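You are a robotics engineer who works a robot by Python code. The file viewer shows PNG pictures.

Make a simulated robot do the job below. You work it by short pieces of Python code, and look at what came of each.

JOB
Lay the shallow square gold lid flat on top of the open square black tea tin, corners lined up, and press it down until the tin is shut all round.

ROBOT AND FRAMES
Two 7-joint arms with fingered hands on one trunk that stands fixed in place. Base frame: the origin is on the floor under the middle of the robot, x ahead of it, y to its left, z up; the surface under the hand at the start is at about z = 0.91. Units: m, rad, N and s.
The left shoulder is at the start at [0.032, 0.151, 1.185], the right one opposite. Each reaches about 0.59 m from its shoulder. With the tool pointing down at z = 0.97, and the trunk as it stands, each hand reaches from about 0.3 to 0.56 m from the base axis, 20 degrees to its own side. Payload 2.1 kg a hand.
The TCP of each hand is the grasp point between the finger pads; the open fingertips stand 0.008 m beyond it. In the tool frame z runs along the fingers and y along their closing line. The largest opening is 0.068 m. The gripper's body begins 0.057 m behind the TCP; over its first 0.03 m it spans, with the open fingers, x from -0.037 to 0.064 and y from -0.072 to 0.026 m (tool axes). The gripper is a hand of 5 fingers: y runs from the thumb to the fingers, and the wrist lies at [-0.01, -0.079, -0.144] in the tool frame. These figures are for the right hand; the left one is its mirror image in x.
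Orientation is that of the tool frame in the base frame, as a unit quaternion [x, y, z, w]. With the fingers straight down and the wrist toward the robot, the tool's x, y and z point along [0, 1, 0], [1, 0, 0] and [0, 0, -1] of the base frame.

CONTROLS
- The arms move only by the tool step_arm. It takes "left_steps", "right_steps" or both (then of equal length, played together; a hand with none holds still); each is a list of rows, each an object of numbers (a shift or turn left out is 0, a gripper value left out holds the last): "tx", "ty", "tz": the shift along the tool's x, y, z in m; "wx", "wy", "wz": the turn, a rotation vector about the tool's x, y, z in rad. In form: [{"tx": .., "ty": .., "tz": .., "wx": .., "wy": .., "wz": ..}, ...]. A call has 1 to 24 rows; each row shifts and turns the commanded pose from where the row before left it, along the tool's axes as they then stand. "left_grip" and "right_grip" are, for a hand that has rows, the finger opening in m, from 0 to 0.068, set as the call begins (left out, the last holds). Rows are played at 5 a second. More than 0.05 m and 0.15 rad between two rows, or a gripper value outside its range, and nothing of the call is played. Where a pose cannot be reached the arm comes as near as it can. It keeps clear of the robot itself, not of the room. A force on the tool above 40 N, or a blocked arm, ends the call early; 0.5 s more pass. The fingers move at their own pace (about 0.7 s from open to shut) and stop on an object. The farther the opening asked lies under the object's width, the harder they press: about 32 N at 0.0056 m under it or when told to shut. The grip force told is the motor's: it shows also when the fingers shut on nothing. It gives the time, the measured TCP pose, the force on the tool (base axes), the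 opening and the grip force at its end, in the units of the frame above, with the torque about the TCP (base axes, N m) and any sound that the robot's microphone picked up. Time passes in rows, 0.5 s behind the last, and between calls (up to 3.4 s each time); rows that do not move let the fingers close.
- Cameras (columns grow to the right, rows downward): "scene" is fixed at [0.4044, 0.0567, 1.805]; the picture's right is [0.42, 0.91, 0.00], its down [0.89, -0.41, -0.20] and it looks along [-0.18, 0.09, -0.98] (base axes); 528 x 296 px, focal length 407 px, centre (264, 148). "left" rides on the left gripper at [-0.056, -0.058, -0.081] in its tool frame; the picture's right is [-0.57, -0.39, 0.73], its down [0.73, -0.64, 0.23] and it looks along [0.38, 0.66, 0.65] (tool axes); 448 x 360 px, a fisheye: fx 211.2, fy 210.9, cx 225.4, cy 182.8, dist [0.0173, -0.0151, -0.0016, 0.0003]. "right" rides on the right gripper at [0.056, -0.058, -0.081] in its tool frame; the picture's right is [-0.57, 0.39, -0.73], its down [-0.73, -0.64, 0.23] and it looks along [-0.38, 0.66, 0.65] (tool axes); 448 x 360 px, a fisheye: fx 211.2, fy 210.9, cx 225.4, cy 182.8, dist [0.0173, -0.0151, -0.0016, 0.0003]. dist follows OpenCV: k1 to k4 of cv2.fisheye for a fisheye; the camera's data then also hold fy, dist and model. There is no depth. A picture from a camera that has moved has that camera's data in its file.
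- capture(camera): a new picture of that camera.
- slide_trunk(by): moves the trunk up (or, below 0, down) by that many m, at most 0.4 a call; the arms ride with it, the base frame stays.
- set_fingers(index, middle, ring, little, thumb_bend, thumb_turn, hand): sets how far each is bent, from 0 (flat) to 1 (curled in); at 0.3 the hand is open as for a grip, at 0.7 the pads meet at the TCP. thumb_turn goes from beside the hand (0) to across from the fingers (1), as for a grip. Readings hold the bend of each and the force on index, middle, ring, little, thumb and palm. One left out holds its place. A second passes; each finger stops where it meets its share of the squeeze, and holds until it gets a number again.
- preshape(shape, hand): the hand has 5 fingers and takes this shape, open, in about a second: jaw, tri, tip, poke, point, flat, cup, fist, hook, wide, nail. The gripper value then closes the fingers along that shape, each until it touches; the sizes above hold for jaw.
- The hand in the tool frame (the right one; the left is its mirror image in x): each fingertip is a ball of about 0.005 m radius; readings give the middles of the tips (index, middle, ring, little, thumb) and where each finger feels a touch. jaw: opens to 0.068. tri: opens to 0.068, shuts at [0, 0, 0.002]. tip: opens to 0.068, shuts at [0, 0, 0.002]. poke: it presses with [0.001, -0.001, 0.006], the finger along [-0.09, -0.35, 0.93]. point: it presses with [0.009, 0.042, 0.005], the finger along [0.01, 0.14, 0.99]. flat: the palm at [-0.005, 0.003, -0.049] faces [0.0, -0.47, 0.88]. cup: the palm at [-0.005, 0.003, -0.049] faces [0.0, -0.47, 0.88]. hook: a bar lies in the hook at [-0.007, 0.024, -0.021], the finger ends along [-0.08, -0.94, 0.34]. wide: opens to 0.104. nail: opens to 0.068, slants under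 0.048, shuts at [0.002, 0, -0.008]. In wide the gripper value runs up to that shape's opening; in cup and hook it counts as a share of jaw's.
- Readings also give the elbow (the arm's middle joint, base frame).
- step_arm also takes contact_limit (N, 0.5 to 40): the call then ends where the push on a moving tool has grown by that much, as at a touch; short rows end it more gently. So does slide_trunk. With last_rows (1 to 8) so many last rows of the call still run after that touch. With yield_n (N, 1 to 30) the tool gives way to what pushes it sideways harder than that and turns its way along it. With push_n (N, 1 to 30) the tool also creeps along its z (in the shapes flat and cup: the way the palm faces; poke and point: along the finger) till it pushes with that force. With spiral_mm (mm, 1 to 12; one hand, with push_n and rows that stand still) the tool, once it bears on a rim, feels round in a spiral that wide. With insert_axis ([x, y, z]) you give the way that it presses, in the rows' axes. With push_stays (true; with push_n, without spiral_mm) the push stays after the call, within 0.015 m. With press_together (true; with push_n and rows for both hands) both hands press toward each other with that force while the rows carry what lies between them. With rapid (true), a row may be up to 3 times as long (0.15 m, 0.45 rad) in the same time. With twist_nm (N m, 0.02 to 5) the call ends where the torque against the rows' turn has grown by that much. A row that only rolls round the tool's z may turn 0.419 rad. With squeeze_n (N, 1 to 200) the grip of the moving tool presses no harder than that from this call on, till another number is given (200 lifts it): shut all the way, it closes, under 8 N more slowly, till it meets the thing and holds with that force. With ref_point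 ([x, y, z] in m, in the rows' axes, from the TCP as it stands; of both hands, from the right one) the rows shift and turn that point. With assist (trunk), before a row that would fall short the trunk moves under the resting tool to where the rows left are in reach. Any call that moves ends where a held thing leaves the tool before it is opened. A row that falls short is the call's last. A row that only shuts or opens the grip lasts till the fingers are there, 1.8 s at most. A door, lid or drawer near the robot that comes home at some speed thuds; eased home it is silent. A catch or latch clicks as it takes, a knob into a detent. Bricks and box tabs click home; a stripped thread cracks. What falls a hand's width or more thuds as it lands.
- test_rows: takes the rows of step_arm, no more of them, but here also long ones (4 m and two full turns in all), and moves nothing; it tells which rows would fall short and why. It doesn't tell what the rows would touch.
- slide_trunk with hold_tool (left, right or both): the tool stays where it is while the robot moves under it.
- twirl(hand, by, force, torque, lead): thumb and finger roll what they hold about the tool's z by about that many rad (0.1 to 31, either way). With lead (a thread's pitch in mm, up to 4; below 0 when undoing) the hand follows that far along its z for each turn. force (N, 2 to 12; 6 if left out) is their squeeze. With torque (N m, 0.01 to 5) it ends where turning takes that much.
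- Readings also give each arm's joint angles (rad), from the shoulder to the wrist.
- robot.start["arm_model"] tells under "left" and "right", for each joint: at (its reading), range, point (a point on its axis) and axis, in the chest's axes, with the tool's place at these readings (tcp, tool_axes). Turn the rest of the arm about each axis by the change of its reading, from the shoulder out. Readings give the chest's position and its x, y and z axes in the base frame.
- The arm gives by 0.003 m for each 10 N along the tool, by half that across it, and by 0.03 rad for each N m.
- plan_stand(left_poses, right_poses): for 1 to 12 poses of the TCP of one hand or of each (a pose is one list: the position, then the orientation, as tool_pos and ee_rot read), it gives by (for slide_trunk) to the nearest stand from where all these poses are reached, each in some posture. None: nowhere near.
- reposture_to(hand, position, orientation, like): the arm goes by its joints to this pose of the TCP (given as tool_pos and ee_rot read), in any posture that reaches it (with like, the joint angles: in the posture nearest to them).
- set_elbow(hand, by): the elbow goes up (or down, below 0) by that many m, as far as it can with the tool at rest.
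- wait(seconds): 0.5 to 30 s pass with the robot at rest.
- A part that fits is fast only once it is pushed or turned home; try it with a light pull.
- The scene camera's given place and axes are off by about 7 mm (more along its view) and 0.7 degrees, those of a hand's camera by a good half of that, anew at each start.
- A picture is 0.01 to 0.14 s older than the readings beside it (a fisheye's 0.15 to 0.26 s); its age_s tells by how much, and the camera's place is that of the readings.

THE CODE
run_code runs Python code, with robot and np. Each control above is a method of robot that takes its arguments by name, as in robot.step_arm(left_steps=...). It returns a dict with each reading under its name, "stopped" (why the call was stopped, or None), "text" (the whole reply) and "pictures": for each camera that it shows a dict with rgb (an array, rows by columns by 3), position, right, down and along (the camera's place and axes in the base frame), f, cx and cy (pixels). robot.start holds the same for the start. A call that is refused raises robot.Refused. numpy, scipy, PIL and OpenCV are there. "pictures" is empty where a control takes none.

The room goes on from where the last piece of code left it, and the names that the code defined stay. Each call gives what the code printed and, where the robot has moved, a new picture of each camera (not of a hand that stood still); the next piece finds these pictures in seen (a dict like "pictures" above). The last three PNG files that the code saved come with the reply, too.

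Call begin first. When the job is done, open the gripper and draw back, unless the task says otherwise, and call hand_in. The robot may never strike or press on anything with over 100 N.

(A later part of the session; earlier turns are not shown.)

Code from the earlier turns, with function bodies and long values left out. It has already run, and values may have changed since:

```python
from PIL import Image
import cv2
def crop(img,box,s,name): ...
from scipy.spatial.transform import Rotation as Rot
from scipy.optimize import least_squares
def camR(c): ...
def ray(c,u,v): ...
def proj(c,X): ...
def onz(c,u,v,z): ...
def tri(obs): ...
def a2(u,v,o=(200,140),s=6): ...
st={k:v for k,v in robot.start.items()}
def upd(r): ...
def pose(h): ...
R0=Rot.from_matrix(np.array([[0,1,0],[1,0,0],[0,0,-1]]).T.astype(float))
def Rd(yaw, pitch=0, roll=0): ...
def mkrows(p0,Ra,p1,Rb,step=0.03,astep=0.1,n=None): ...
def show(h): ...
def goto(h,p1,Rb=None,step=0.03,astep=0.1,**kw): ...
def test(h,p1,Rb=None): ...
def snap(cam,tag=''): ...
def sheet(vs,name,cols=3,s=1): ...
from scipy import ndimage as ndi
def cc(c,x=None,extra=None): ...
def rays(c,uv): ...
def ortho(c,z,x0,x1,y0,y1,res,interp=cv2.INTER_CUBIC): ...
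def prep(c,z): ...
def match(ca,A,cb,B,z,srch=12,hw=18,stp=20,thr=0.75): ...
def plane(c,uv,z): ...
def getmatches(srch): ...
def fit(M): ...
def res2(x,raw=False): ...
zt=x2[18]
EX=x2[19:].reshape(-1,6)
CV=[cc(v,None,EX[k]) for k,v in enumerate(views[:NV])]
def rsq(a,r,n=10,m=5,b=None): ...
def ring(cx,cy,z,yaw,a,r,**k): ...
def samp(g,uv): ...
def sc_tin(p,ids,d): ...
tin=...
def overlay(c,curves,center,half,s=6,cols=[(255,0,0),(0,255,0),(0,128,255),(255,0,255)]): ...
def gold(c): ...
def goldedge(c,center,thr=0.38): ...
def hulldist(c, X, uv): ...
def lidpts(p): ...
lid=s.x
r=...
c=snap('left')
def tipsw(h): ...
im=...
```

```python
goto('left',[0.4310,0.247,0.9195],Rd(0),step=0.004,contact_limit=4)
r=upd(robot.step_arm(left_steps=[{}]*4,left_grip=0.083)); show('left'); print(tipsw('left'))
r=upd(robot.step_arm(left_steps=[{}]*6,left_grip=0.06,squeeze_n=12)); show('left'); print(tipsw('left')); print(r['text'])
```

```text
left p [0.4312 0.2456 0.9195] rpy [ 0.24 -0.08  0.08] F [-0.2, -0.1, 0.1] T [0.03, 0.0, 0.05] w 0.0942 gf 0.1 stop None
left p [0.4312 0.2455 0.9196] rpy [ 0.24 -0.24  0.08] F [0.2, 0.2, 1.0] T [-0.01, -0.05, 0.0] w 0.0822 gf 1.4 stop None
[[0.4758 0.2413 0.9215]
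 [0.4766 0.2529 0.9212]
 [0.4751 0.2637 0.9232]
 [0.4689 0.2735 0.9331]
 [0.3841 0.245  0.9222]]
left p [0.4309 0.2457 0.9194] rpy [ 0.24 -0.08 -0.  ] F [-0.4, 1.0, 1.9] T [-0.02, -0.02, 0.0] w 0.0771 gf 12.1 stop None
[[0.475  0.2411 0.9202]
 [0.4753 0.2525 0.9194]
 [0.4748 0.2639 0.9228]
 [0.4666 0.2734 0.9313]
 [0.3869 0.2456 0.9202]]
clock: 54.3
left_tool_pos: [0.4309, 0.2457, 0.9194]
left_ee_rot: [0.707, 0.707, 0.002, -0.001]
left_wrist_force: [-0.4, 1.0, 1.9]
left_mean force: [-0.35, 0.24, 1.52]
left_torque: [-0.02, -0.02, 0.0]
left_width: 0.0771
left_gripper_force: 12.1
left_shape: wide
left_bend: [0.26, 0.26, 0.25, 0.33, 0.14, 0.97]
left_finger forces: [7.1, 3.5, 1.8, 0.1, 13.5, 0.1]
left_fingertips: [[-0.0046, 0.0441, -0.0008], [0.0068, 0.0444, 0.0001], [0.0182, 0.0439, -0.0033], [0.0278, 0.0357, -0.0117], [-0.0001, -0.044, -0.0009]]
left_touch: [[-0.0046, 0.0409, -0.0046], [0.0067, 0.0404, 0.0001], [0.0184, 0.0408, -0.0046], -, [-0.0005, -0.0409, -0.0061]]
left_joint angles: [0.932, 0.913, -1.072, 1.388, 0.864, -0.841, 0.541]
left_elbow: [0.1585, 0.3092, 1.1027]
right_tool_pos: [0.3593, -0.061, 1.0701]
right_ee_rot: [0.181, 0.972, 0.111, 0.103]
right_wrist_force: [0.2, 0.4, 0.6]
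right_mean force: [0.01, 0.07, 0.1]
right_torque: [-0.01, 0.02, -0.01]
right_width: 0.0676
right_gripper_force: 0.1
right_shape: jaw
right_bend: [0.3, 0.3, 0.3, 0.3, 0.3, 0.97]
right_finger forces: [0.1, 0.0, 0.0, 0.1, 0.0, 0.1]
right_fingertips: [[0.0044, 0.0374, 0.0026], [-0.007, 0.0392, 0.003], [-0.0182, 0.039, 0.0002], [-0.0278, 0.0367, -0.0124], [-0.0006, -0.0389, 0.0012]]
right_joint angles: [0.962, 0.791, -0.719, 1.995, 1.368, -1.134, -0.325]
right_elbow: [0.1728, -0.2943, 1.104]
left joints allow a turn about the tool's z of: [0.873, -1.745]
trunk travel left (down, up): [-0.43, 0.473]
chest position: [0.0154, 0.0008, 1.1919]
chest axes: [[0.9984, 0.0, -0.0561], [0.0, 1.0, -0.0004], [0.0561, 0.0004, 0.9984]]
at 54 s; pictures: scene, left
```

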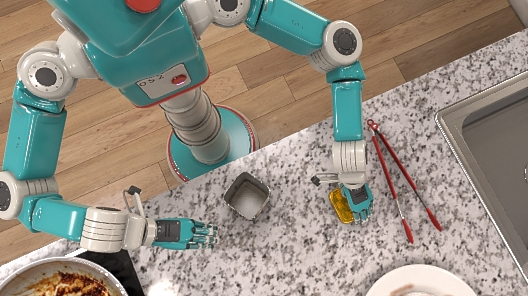

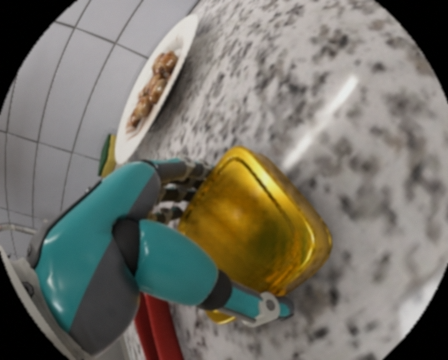

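```python
cg=snap('left','grasp')
p,R=pose('left')
goto('left',p+[0,0,0.012],step=0.003); print(st['left_finger forces'],st.get('left_touch'))
goto('left',p+[0,0,0.05],step=0.008); print(st['left_finger forces'],st.get('left_touch'))
upd(robot.wait(seconds=0.5)); c=snap('left','lifted')
sheet([np.asarray(cg['rgb'])[120:350,140:370],np.asarray(c['rgb'])[120:350,140:370]],'a.png',cols=2,s=3.5)
```

```text
left p [0.434  0.2474 0.9312] rpy [ 0.24 -0.08 -0.  ] F [0.7, 0.0, 0.9] T [0.02, -0.01, 0.01] w 0.0769 gf 11.9 stop None
[6.7, 3.9, 2.3, 0.2, 12.9, 0.1] [[-0.0044, 0.0409, -0.0048], [0.007, 0.0413, 0.0], [0.0174, 0.0405, -0.004], None, [0.0002, -0.041, -0.005]]
left p [0.4284 0.2469 0.9695] rpy [ 0.24 -0.08 -0.  ] F [0.2, 0.5, -0.8] T [0.03, -0.03, 0.01] w 0.0755 gf 11.9 stop None
[6.1, 3.3, 2.9, 0.0, 12.2, 0.1] [[-0.0038, 0.0419, -0.0039], [0.0079, 0.0402, 0.0002], [0.0174, 0.0401, -0.0028], None, [-0.001, -0.042, -0.0037]]
at 58 s; pictures: scene, left, a.png
```

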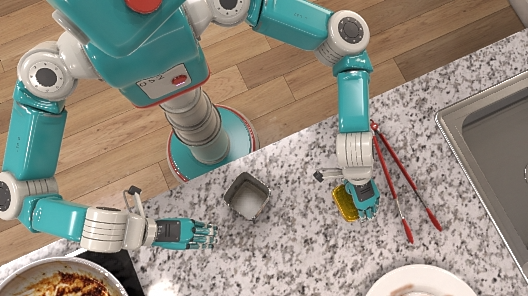

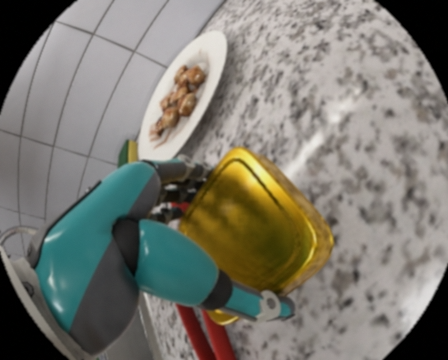

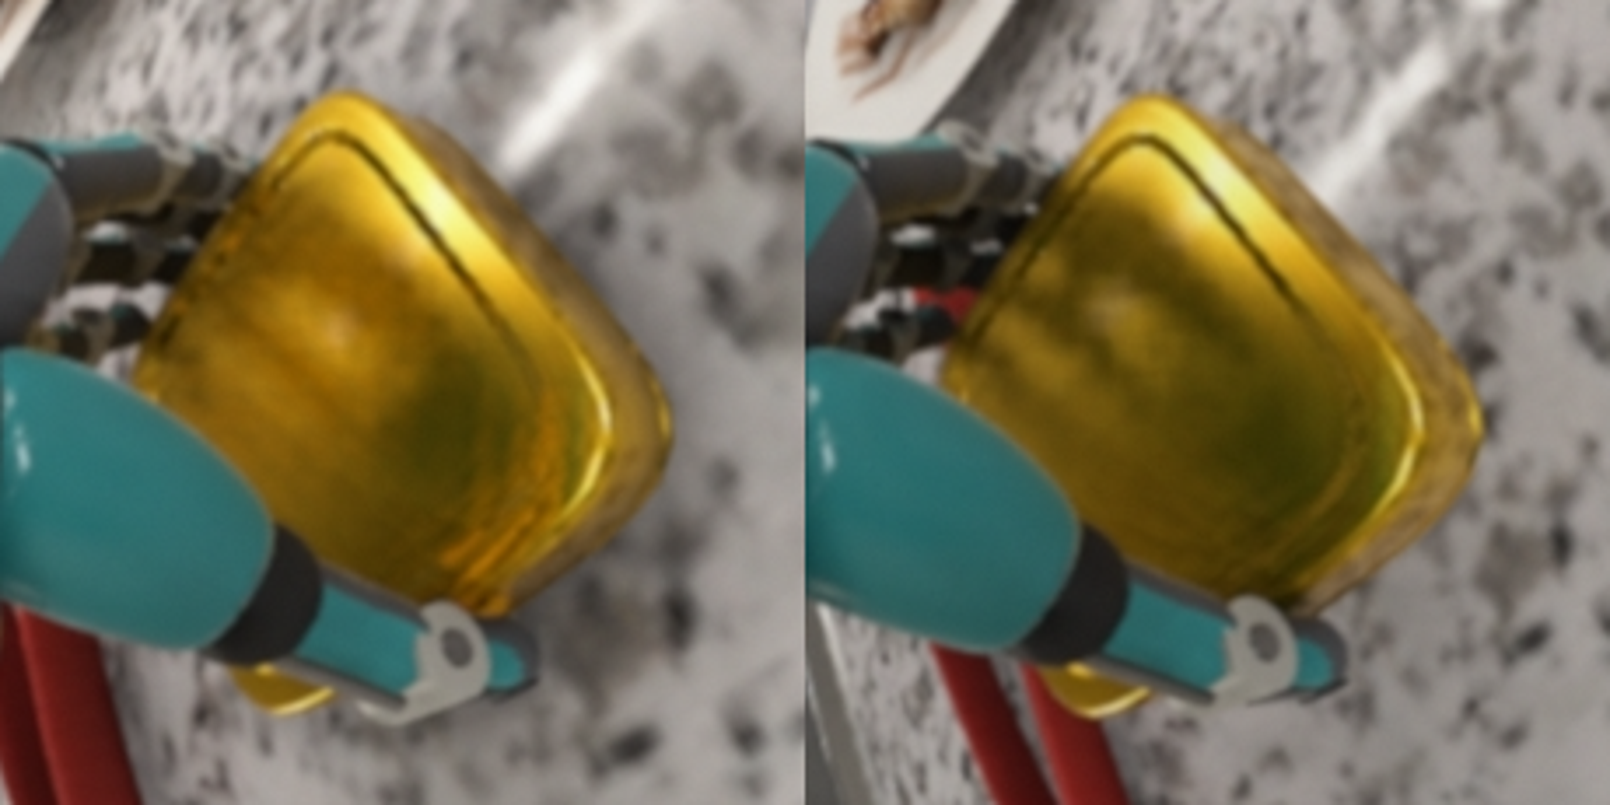

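```python
for uv in [(100,268),(125,292),(60,257)]: print('pan',onz(CV[0],*uv,0.97))
print('hob corner',onz(CV[0],125,246,0.915))
goto('right',[0.345,-0.085,1.03],Rd(75,0,0),step=0.02); print(st['right_elbow'])
goto('left',[0.42,0.23,1.075],Rd(-10),step=0.015)
goto('left',[0.336,0.056,1.075],Rd(-60.3),step=0.015,astep=0.07); print(st['left_finger forces'],st['left_elbow'],st['left_joint angles'])
upd(robot.wait(seconds=0.5)); cl=snap('left','over'); cr=snap('right','over')
sheet([cl,cr],'a.png',cols=2,s=2)
```

```text
pan [ 0.3393 -0.2719  0.97  ]
pan [ 0.4028 -0.2428  0.97  ]
pan [ 0.2857 -0.3375  0.97  ]
hob corner [ 0.3141 -0.2294  0.915 ]
right p [ 0.3429 -0.0845  1.0304] rpy [-0.34 -0.04 75.18] F [-1.0, -0.2, -0.2] T [-0.01, -0.02, -0.01] w 0.0675 gf 0.0 stop None
[0.1813, -0.2916, 1.1104]
left p [0.4187 0.2283 1.0756] rpy [-0.09  0.07 -9.9 ] F [0.2, -0.7, 0.1] T [0.01, 0.01, 0.02] w 0.0753 gf 12.0 stop None
left p [0.3365 0.0555 1.0732] rpy [  0.03   0.11 -60.2 ] F [-1.0, 0.4, -0.7] T [0.0, 0.0, -0.03] w 0.0753 gf 12.1 stop None
[5.9, 4.2, 3.9, 0.1, 13.7, 0.1] [0.1972, 0.2881, 1.146] [1.29, 0.78, -1.025, 1.993, 1.419, -1.299, 0.075]
at 65 s; pictures: scene, right, left, a.png
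```

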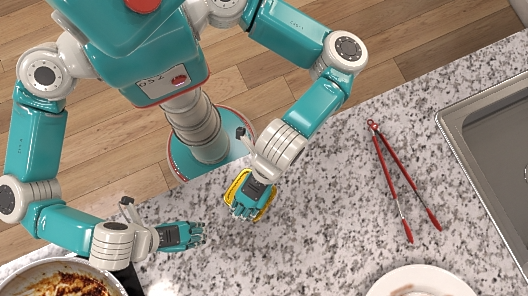

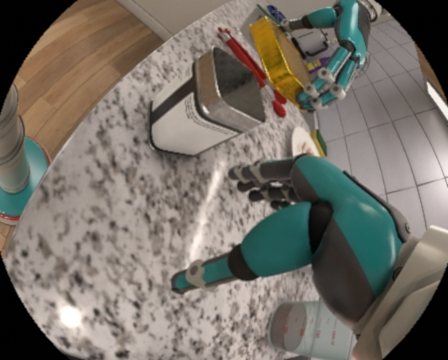

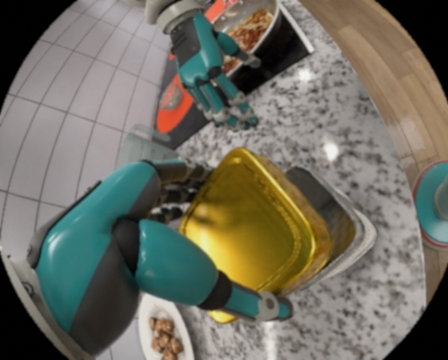

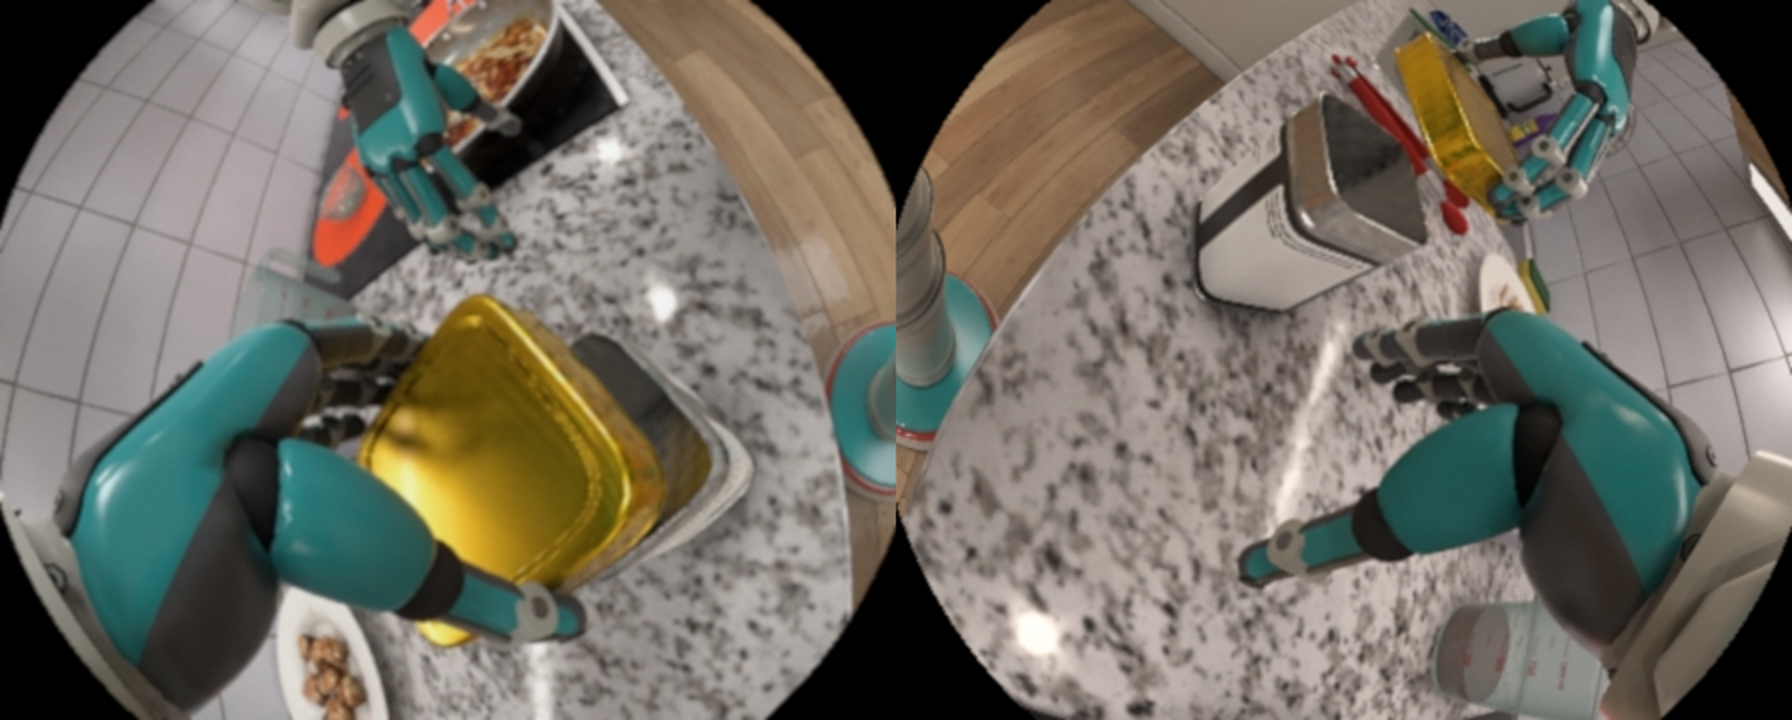

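```python
REF=[0,3,6,7,10,12,13,14,15,16,17,18]; AR={i:prep(CV[i],zt) for i in REF}
def register(c):
    ex=np.zeros(6)
    for sr in (6,3):
        C=cc(c,None,ex); A=prep(C,zt); U=[];W=[]
        for i in REF:
            m=match(C,A,CV[i],AR[i],zt,sr,stp=16,thr=0.8)
            if m is not None: U.append(m[0]); W.append(plane(CV[i],m[1],zt))
        U=np.concatenate(U);W=np.concatenate(W)
        s=least_squares(lambda e:np.r_[((proj(cc(c,None,e),W)-U)/0.2).ravel(),e/np.array([.0005]*3+[.0015]*3)*2],ex,loss='soft_l1',x_scale=.001); ex=s.x
    print(c['cam'],'n',len(U),'med px',np.median(np.abs(s.fun))*.2,'ex',ex*1000)
    return cc(c,None,ex)
goto('right',[0.345,-0.085,0.975],Rd(75,0,0),step=0.015,contact_limit=5); print(st['right_elbow'])
goto('left',[0.3308,0.0503,1.052],Rd(-60.3),step=0.006)
goto('left',[0.3308,0.0503,1.042],Rd(-60.3),step=0.003,contact_limit=3)
upd(robot.wait(seconds=0.5)); show('left'); cl=snap('left','over'); cr=snap('right','over'); cs=snap('scene','over')
CL=register(cl); CR=register(cr); CS=cc(cs,None,EX[0])
def lidmodel(pos,R,a=0.0377,r=0.0155,h=0.0177):
    b=ring(0,0,0,0,a,r)[0]; t=ring(0,0,h-0.002,0,a,r)[0]; t2=ring(0,0,h,0,a-.002,r-.002)[0]
    return [R.apply(q)+pos for q in (b,t,t2)]
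p,R=pose('left'); lp=p+R.apply([0.0037,0,0.0094]); lR=R*R0.inv(); print(lp)
def view3(lp,lR,name='a.png',cams=None):
    m=lidmodel(lp,lR); cur=[m[0],m[1],ring(*tin)[0]]
    sheet([overlay(CL,cur,lp,110,4),overlay(CR,cur,lp,73,6),overlay(CS,cur,lp,31,14)],name,cols=2)
view3(lp,lR)
```

```text
right p [ 0.3445 -0.0847  0.974 ] rpy [ 0.13 -0.1  75.07] F [-0.5, -0.5, -0.8] T [-0.01, -0.04, 0.01] w 0.0675 gf 0.0 stop None
[0.169, -0.2864, 1.0861]
left p [0.3315 0.0509 1.053 ] rpy [  0.03   0.11 -60.2 ] F [0.3, 0.2, 0.0] T [0.02, 0.01, 0.01] w 0.0764 gf 11.6 stop None
left p [0.3307 0.0508 1.0414] rpy [ -0.2   -0.3  -60.56] F [0.2, -0.4, 0.0] T [0.03, 0.03, -0.01] w 0.0767 gf 12.1 stop None
left p [0.3308 0.0509 1.0414] rpy [ -0.2   -0.3  -60.56] F [-0.6, 0.3, -0.2] T [0.02, 0.02, 0.0] w 0.0768 gf 11.3 stop None
left n 768 med px 0.11163793055465021 ex [-0.689   0.3123  0.4798 -0.2033 -0.8246 -0.7471]
right n 1068 med px 0.08814740875936877 ex [-0.5552 -1.5578  1.1821  1.7274  1.5343  0.2084]
[0.334  0.0527 1.032 ]
at 71 s; pictures: scene, right, left, a.png
```

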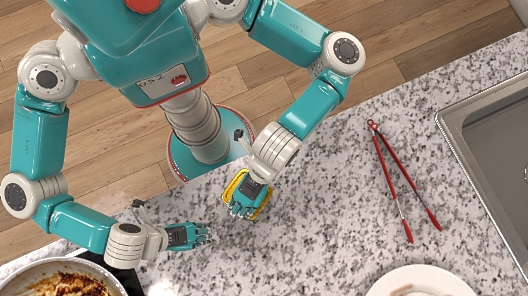

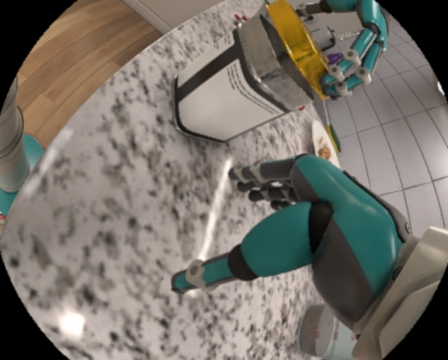

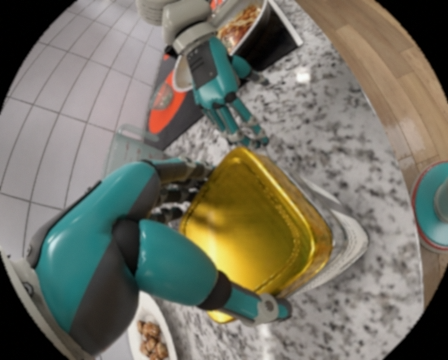

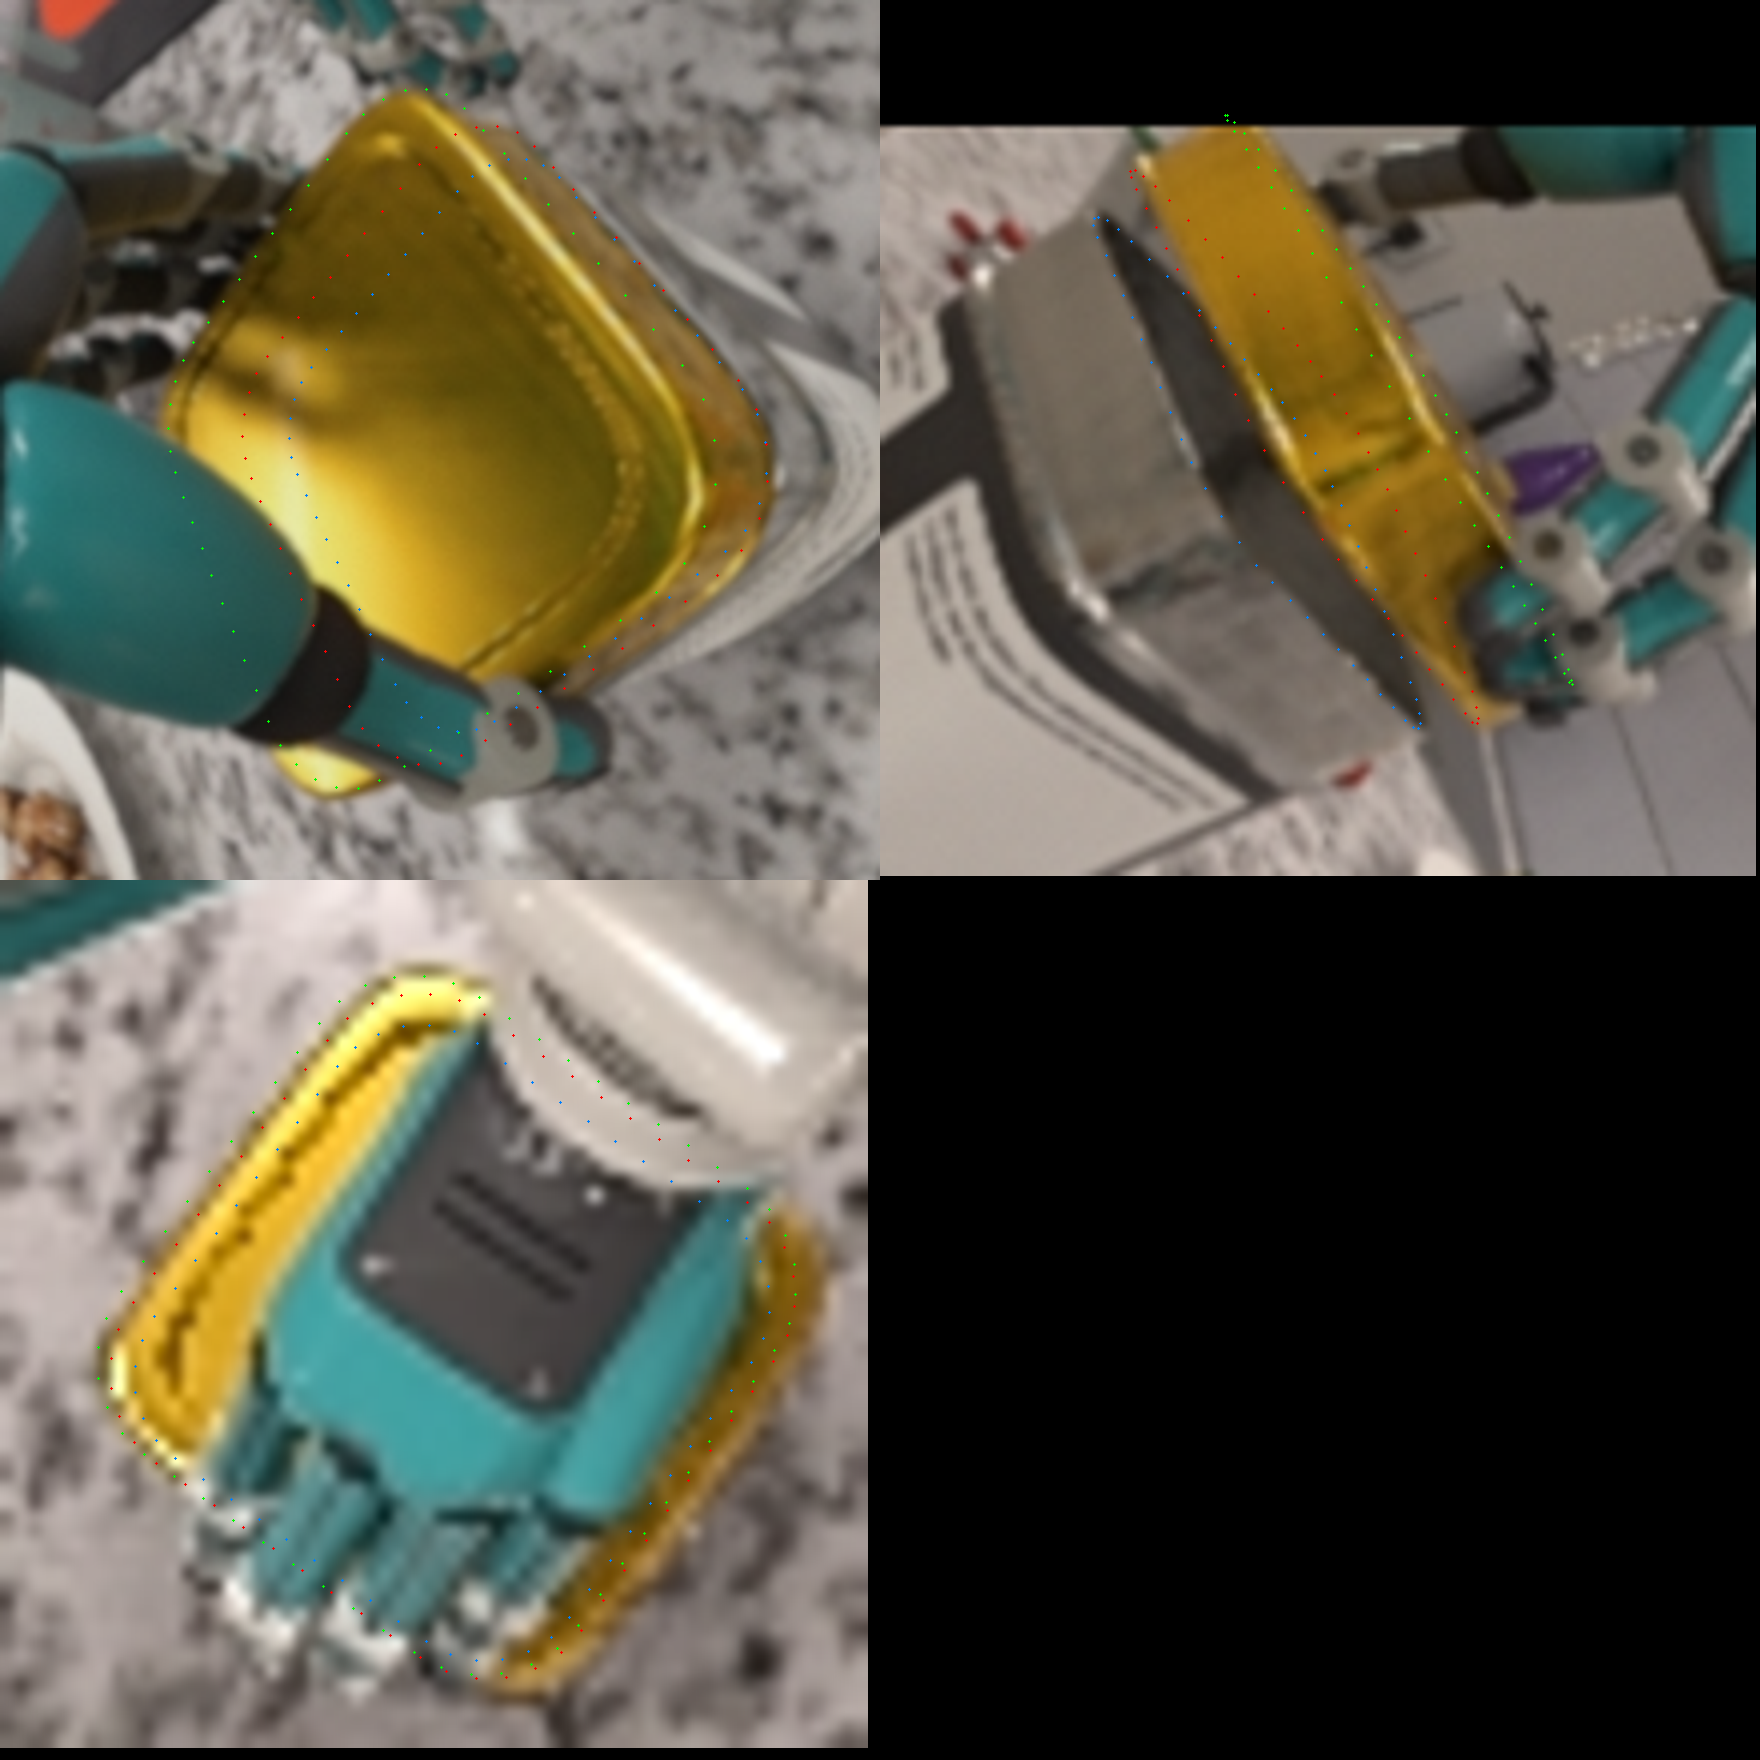

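```python
goto('right',[0.39,-0.075,1.01],Rd(95,0,0),step=0.015,contact_limit=5); upd(robot.wait(seconds=0.5)); cr2=snap('right','over'); CR2=register(cr2)
print(st['right_elbow'],st['right_joint angles']); show('left')
def alledges(c,center,thr=0.3):
    g=gold(c); big=cv2.resize(g.astype(np.float32),None,fx=4,fy=4,interpolation=cv2.INTER_CUBIC)
    cs,_=cv2.findContours(ndi.binary_fill_holes(big>thr).astype(np.uint8),cv2.RETR_EXTERNAL,cv2.CHAIN_APPROX_NONE)
    e=(np.concatenate([k[::3,0,:] for k in cs if len(k)>40])+.5)/4-.5
    e=e[(e[:,1]>1.5)&(e[:,0]>1.5)]
    return e[np.linalg.norm(e-proj(c,center),axis=1)<130]
def lidX(q,lp,lR,a=0.0377,r=0.0155,h=0.0177):
    loc=lidpts([0,0,0,a,r,h,0]); return (Rot.from_rotvec(q[3:6])*lR).apply(loc)+lp+q[:3]
def fitlid(Cs,lp,lR,show_=True,thr=0.3):
    q=np.zeros(6+len(Cs)); E0=[alledges(c,lp,thr) for c in Cs]
    for lim in (3,2,1.2):
        Es=[e[np.abs(hulldist(c,lidX(q,lp,lR),e)-q[6+k])<lim] for k,(c,e) in enumerate(zip(Cs,E0))]
        s=least_squares(lambda q:np.concatenate([hulldist(c,lidX(q,lp,lR),e)-q[6+k] for k,(c,e) in enumerate(zip(Cs,Es))]+[q[6:]*1.0]),q,loss='cauchy',f_scale=0.4,x_scale=[.001]*3+[.02]*3+[1]*len(Cs)); q=s.x
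    p2=lp+q[:3]; R2=Rot.from_rotvec(q[3:6])*lR
    print('lid',p2,R2.as_euler('xyz',degrees=True).round(2),'dil',q[6:],'med',np.median(np.abs(s.fun)),[len(e) for e in Es])
    return p2,R2,Es
lp2,lR2,Es=fitlid([CL,CR,CR2,CS],lp,lR)
fitlid([CL,CR,CR2],lp,lR); fitlid([CL,CR,CR2,CS],lp,lR,thr=0.22)
m=lidmodel(lp2,lR2); cur=[m[0],m[1],ring(*tin)[0]]
ims=[]
for c,e,(h,s_) in zip([CL,CR,CR2,CS],Es,[(110,4),(73,6),(73,6),(31,14)]):
    ims.append(overlay(c,cur+[c['position']+rays(c,e)*0.1],lp,h,s_))
sheet(ims,'a.png',cols=2)
```

```text
right p [ 0.3922 -0.0734  1.009 ] rpy [ 0.01  0.34 94.93] F [-0.3, -0.7, 0.6] T [-0.01, -0.01, 0.01] w 0.0675 gf 0.1 stop None
right n 844 med px 0.09972524840330266 ex [-0.0001 -0.9483 -0.7491  1.5276  1.6509 -0.0324]
[0.2222, -0.2317, 1.1166] [1.171, 0.475, -0.888, 1.222, 1.587, -1.52, -1.063]
left p [0.3308 0.0512 1.0414] rpy [ -0.2   -0.3  -60.56] F [0.5, 0.1, 0.6] T [0.0, 0.03, -0.01] w 0.0773 gf 12.1 stop None
lid [0.3347 0.054  1.0317] [ -0.68  -0.07 -59.94] dil [2.3648 0.6617 1.1128 0.4043] med 0.32905136402237734 [300, 223, 249, 105]
lid [0.3347 0.0532 1.0319] [ -0.41   0.16 -59.93] dil [1.6037 0.4043 0.859 ] med 0.30653354531726074 [238, 222, 245]
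lid [0.3346 0.054  1.0316] [ -1.06  -0.53 -60.09] dil [2.831  1.7193 2.1916 0.6899] med 0.32073682288914557 [295, 228, 258, 93]
at 75 s; pictures: scene, right, a.png
```

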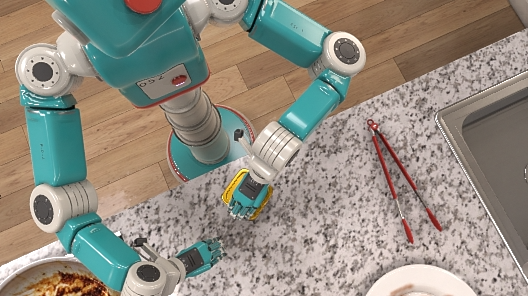

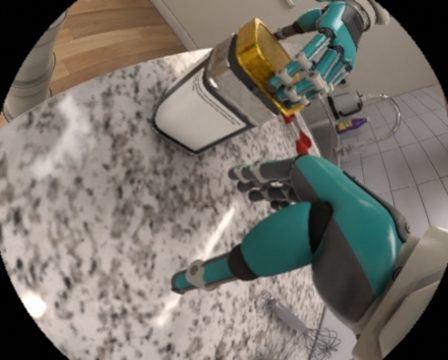

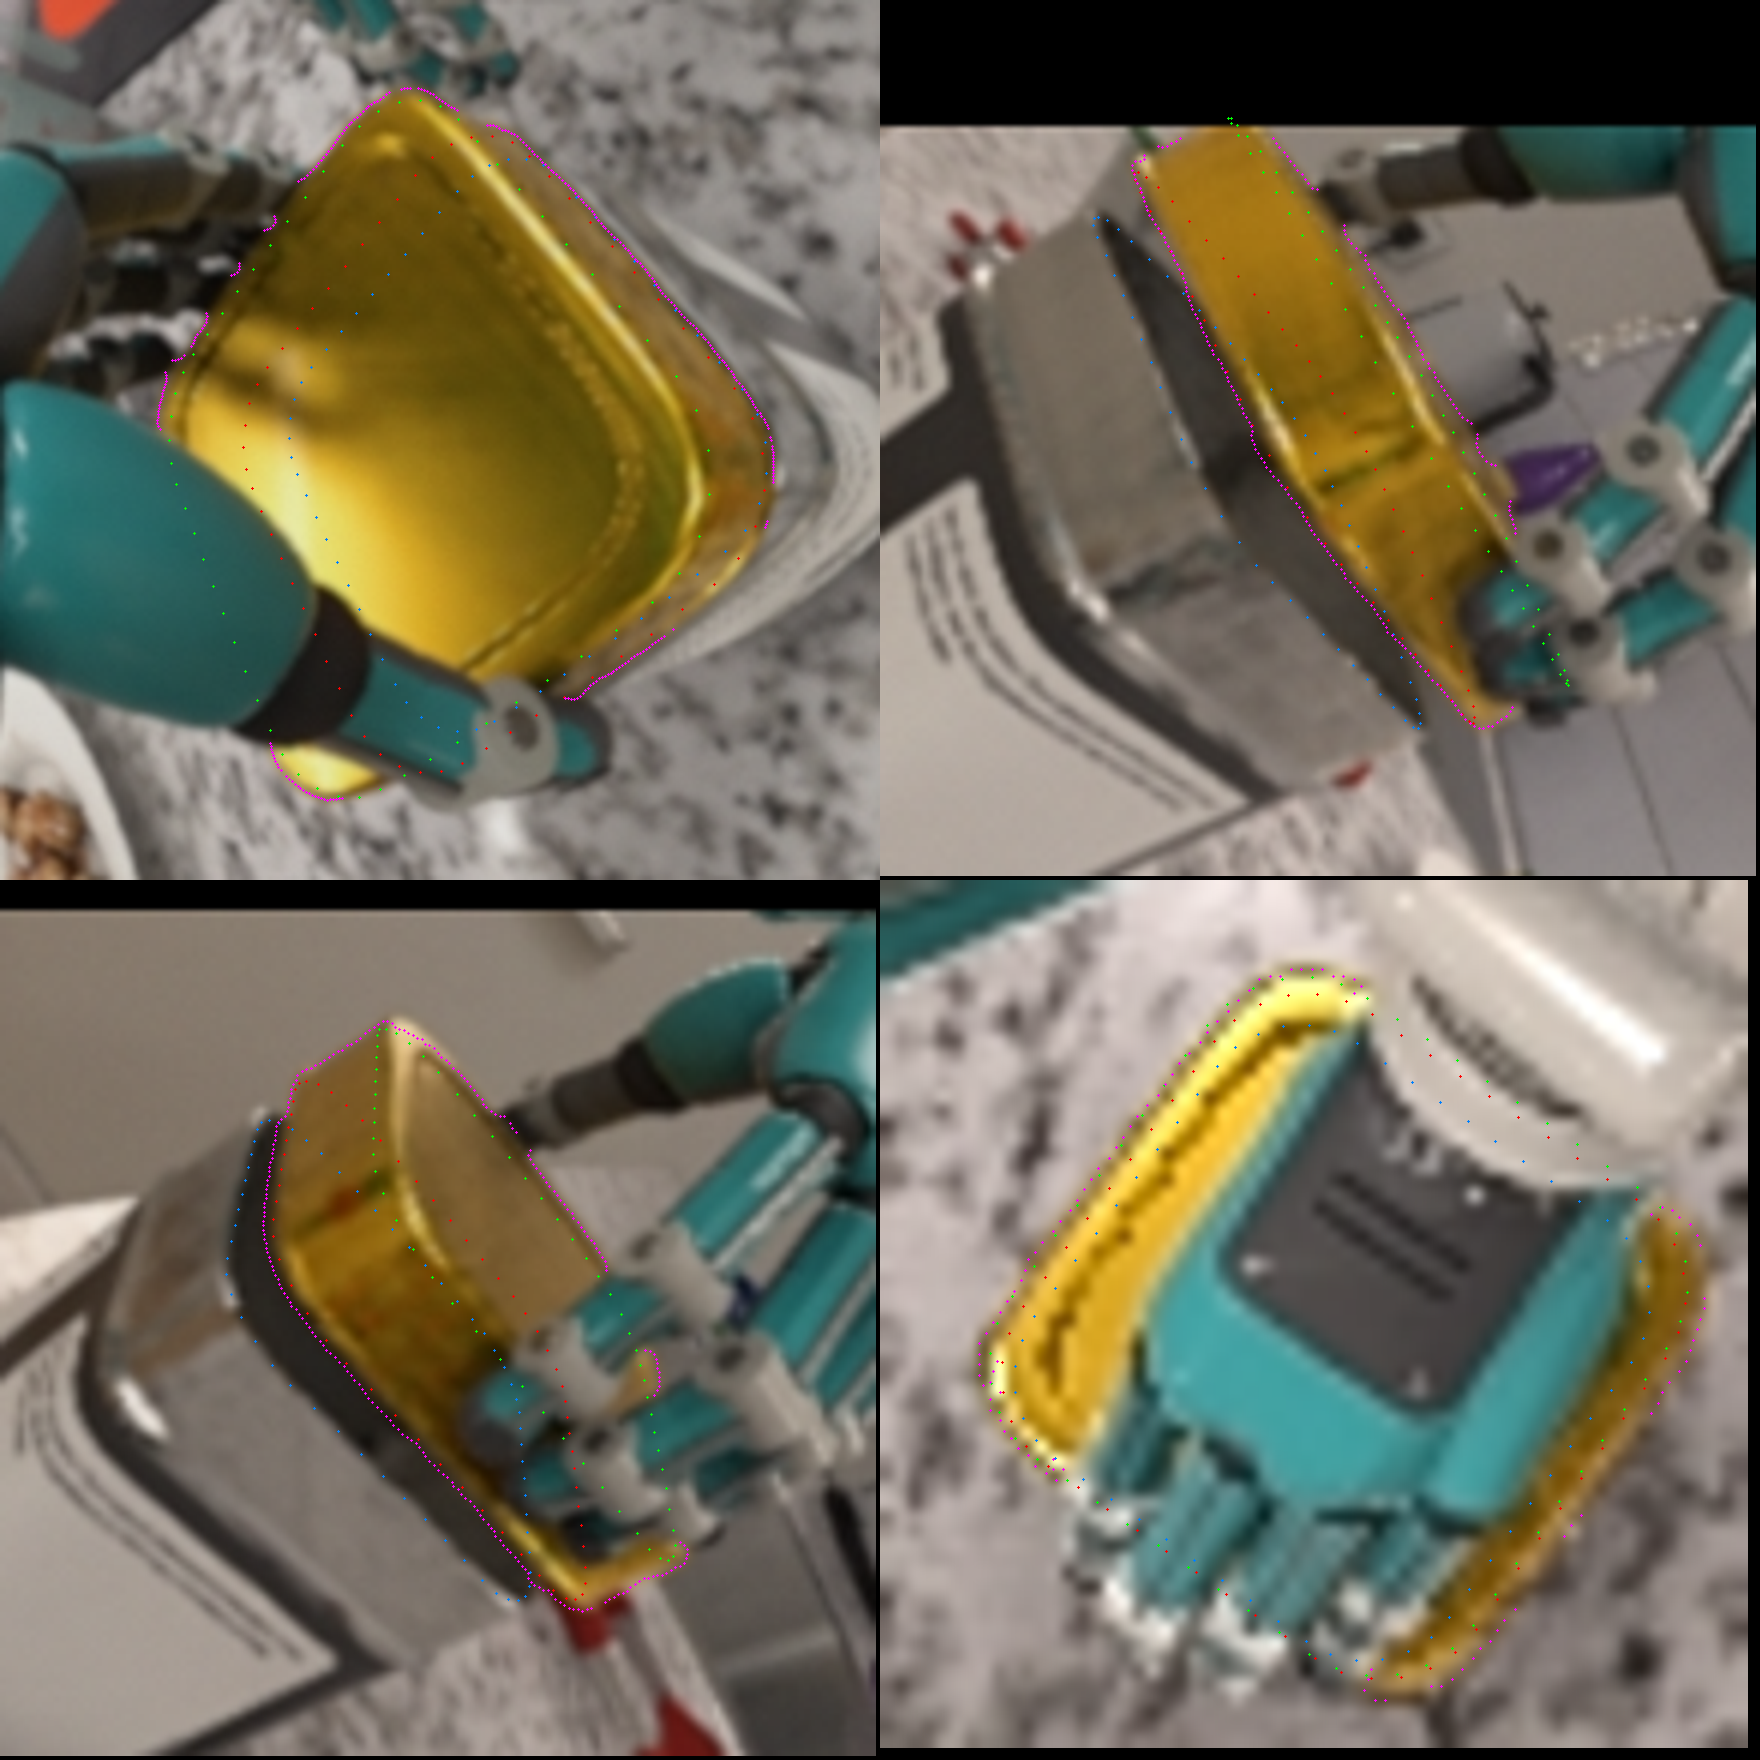

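```python
TG=np.array([0.3301,0.0498])
goto('left',[*TG,1.038],Rd(-60.7),step=0.001); upd(robot.wait(seconds=0.5)); show('left')
def look(name='a.png'):
    global CL,CR,CS,lp2,lR2
    CL=register(snap('left')); CR=register(snap('right')); CS=cc(snap('scene'),None,EX[0])
    p,R=pose('left'); lp=p+R.apply([0.0045,-0.0004,0.0096]); lR=R*R0.inv()
    lp2,lR2,Es=fitlid([CL,CR,CS],lp,lR,thr=0.36); print('off',(lp2-tin[:3])*1000)
    m=lidmodel(lp2,lR2); cur=[m[0],m[1],ring(*tin)[0]]
    sheet([overlay(CL,cur,lp,110,4),overlay(CR,cur,lp,73,6)],name,cols=2)
look()
```

```text
left p [0.3306 0.0512 1.0388] rpy [  0.25   0.05 -60.57] F [-0.3, 0.8, -1.0] T [0.02, -0.02, 0.0] w 0.0774 gf 11.8 stop None
left p [0.3306 0.0512 1.0386] rpy [  0.25   0.05 -60.57] F [0.9, -0.1, 0.1] T [-0.02, 0.0, 0.0] w 0.0774 gf 12.1 stop None
left n 747 med px 0.10903640596640685 ex [-0.1692  0.1554  0.3718  0.8794 -0.3325  0.587 ]
right n 839 med px 0.09975673589697465 ex [-0.0049 -0.9693 -0.76    1.5432  1.6316 -0.0084]
lid [0.3349 0.0522 1.0279] [ -0.45  -0.91 -60.17] dil [1.9377 1.4441 0.6183] med 0.34860824853480854 [326, 228, 120]
off [0.9333 0.1356 4.2832]
at 76 s; pictures: scene, left, a.png
```

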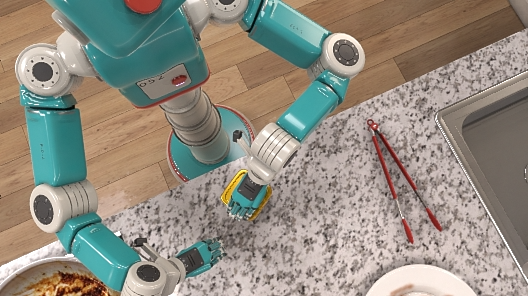

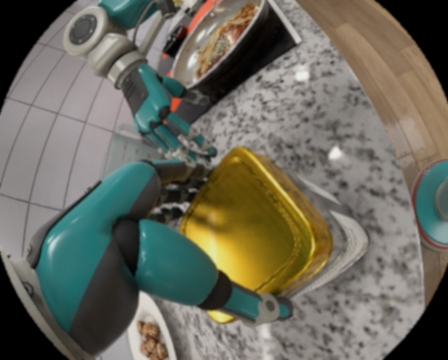

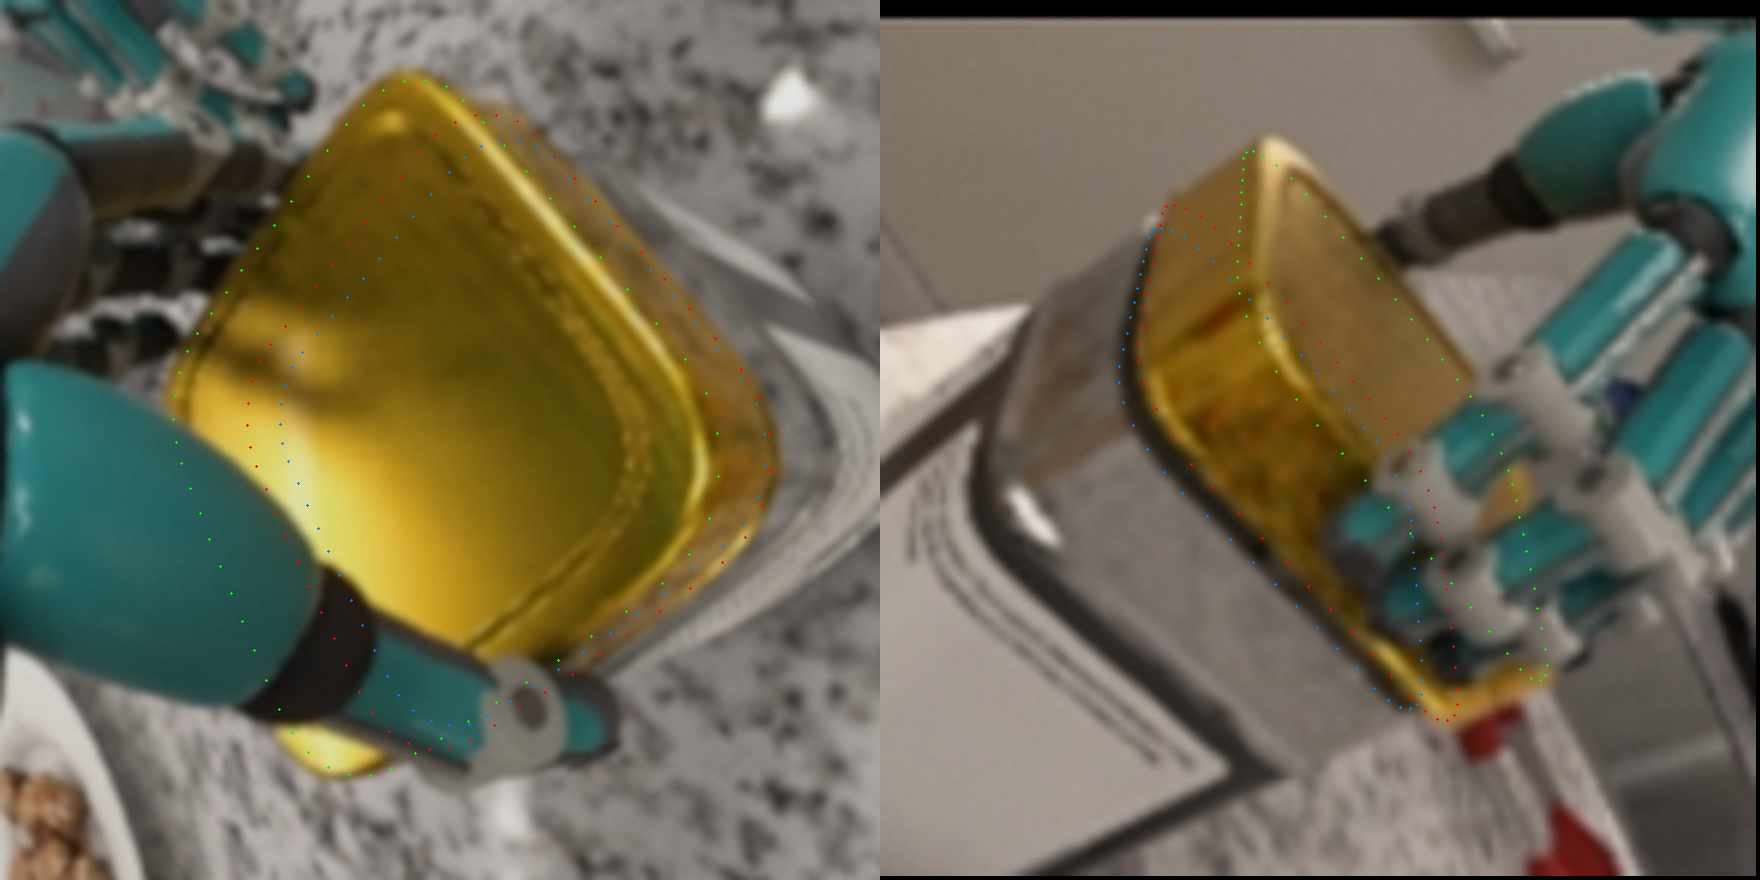

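```python
p,R=pose('left')
goto('left',p+[-0.0011,-0.0006,-0.0015],step=0.001); upd(robot.wait(seconds=0.5)); show('left')
for k in range(5):
    r=upd(robot.step_arm(left_steps=[{'tz':0.001}]*2+[{}]*2,contact_limit=3)); show('left'); print(st.get('left_mean force'),st['left_finger forces'],[l for l in r['text'].split('\n') if 'sound' in l or 'click' in l])
    if r['stopped'] or st['left_mean force'][2]>2: break
look()
```

```text
left p [0.3297 0.0493 1.0378] rpy [  0.25   0.05 -60.57] F [-0.1, -0.7, 0.2] T [0.01, -0.03, -0.02] w 0.0764 gf 11.9 stop None
left p [0.3297 0.0492 1.0379] rpy [  0.25   0.05 -60.57] F [-0.4, 0.7, 0.3] T [0.03, 0.0, 0.02] w 0.0743 gf 12.4 stop None
left p [0.33   0.0483 1.0363] rpy [  0.25   0.05 -60.57] F [0.3, -0.6, -0.7] T [0.0, 0.02, 0.05] w 0.0741 gf 11.9 stop None
[-0.12, 0.19, -0.46] [4.7, 4.1, 3.8, 0.0, 12.4, 0.0] []
left p [0.3298 0.0484 1.0345] rpy [  0.25   0.05 -60.57] F [-0.5, 0.3, 0.6] T [0.03, 0.04, 0.0] w 0.0736 gf 11.8 stop None
[0.34, 0.18, 1.45] [5.0, 4.4, 4.1, 0.0, 13.4, 0.0] []
left p [0.3298 0.0483 1.0345] rpy [  0.25   0.05 -60.57] F [0.5, -0.4, 0.9] T [0.0, 0.02, 0.02] w 0.074 gf 12.0 stop stopped in row 3 (left hand): the force on the tool changed by as much as was asked; the commanded pose now lies on the row's line, as far along as the tool got
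[0.34, 0.18, 1.45] [4.0, 3.9, 3.1, 0.1, 10.7, 0.1] []
left n 670 med px 0.10840949024979807 ex [-0.7735 -0.2089  0.7139 -0.1858 -2.0274 -0.6361]
right n 850 med px 0.0999464308025324 ex [ 0.8395  0.0932 -0.5135  1.5448  1.6185 -0.8243]
lid [0.3339 0.0501 1.0232] [ -0.01  -0.49 -60.92] dil [1.6552 0.818  0.3884] med 0.3387420700764855 [318, 227, 118]
off [-0.06   -1.9527 -0.3635]
at 81 s; pictures: scene, left, a.png
```

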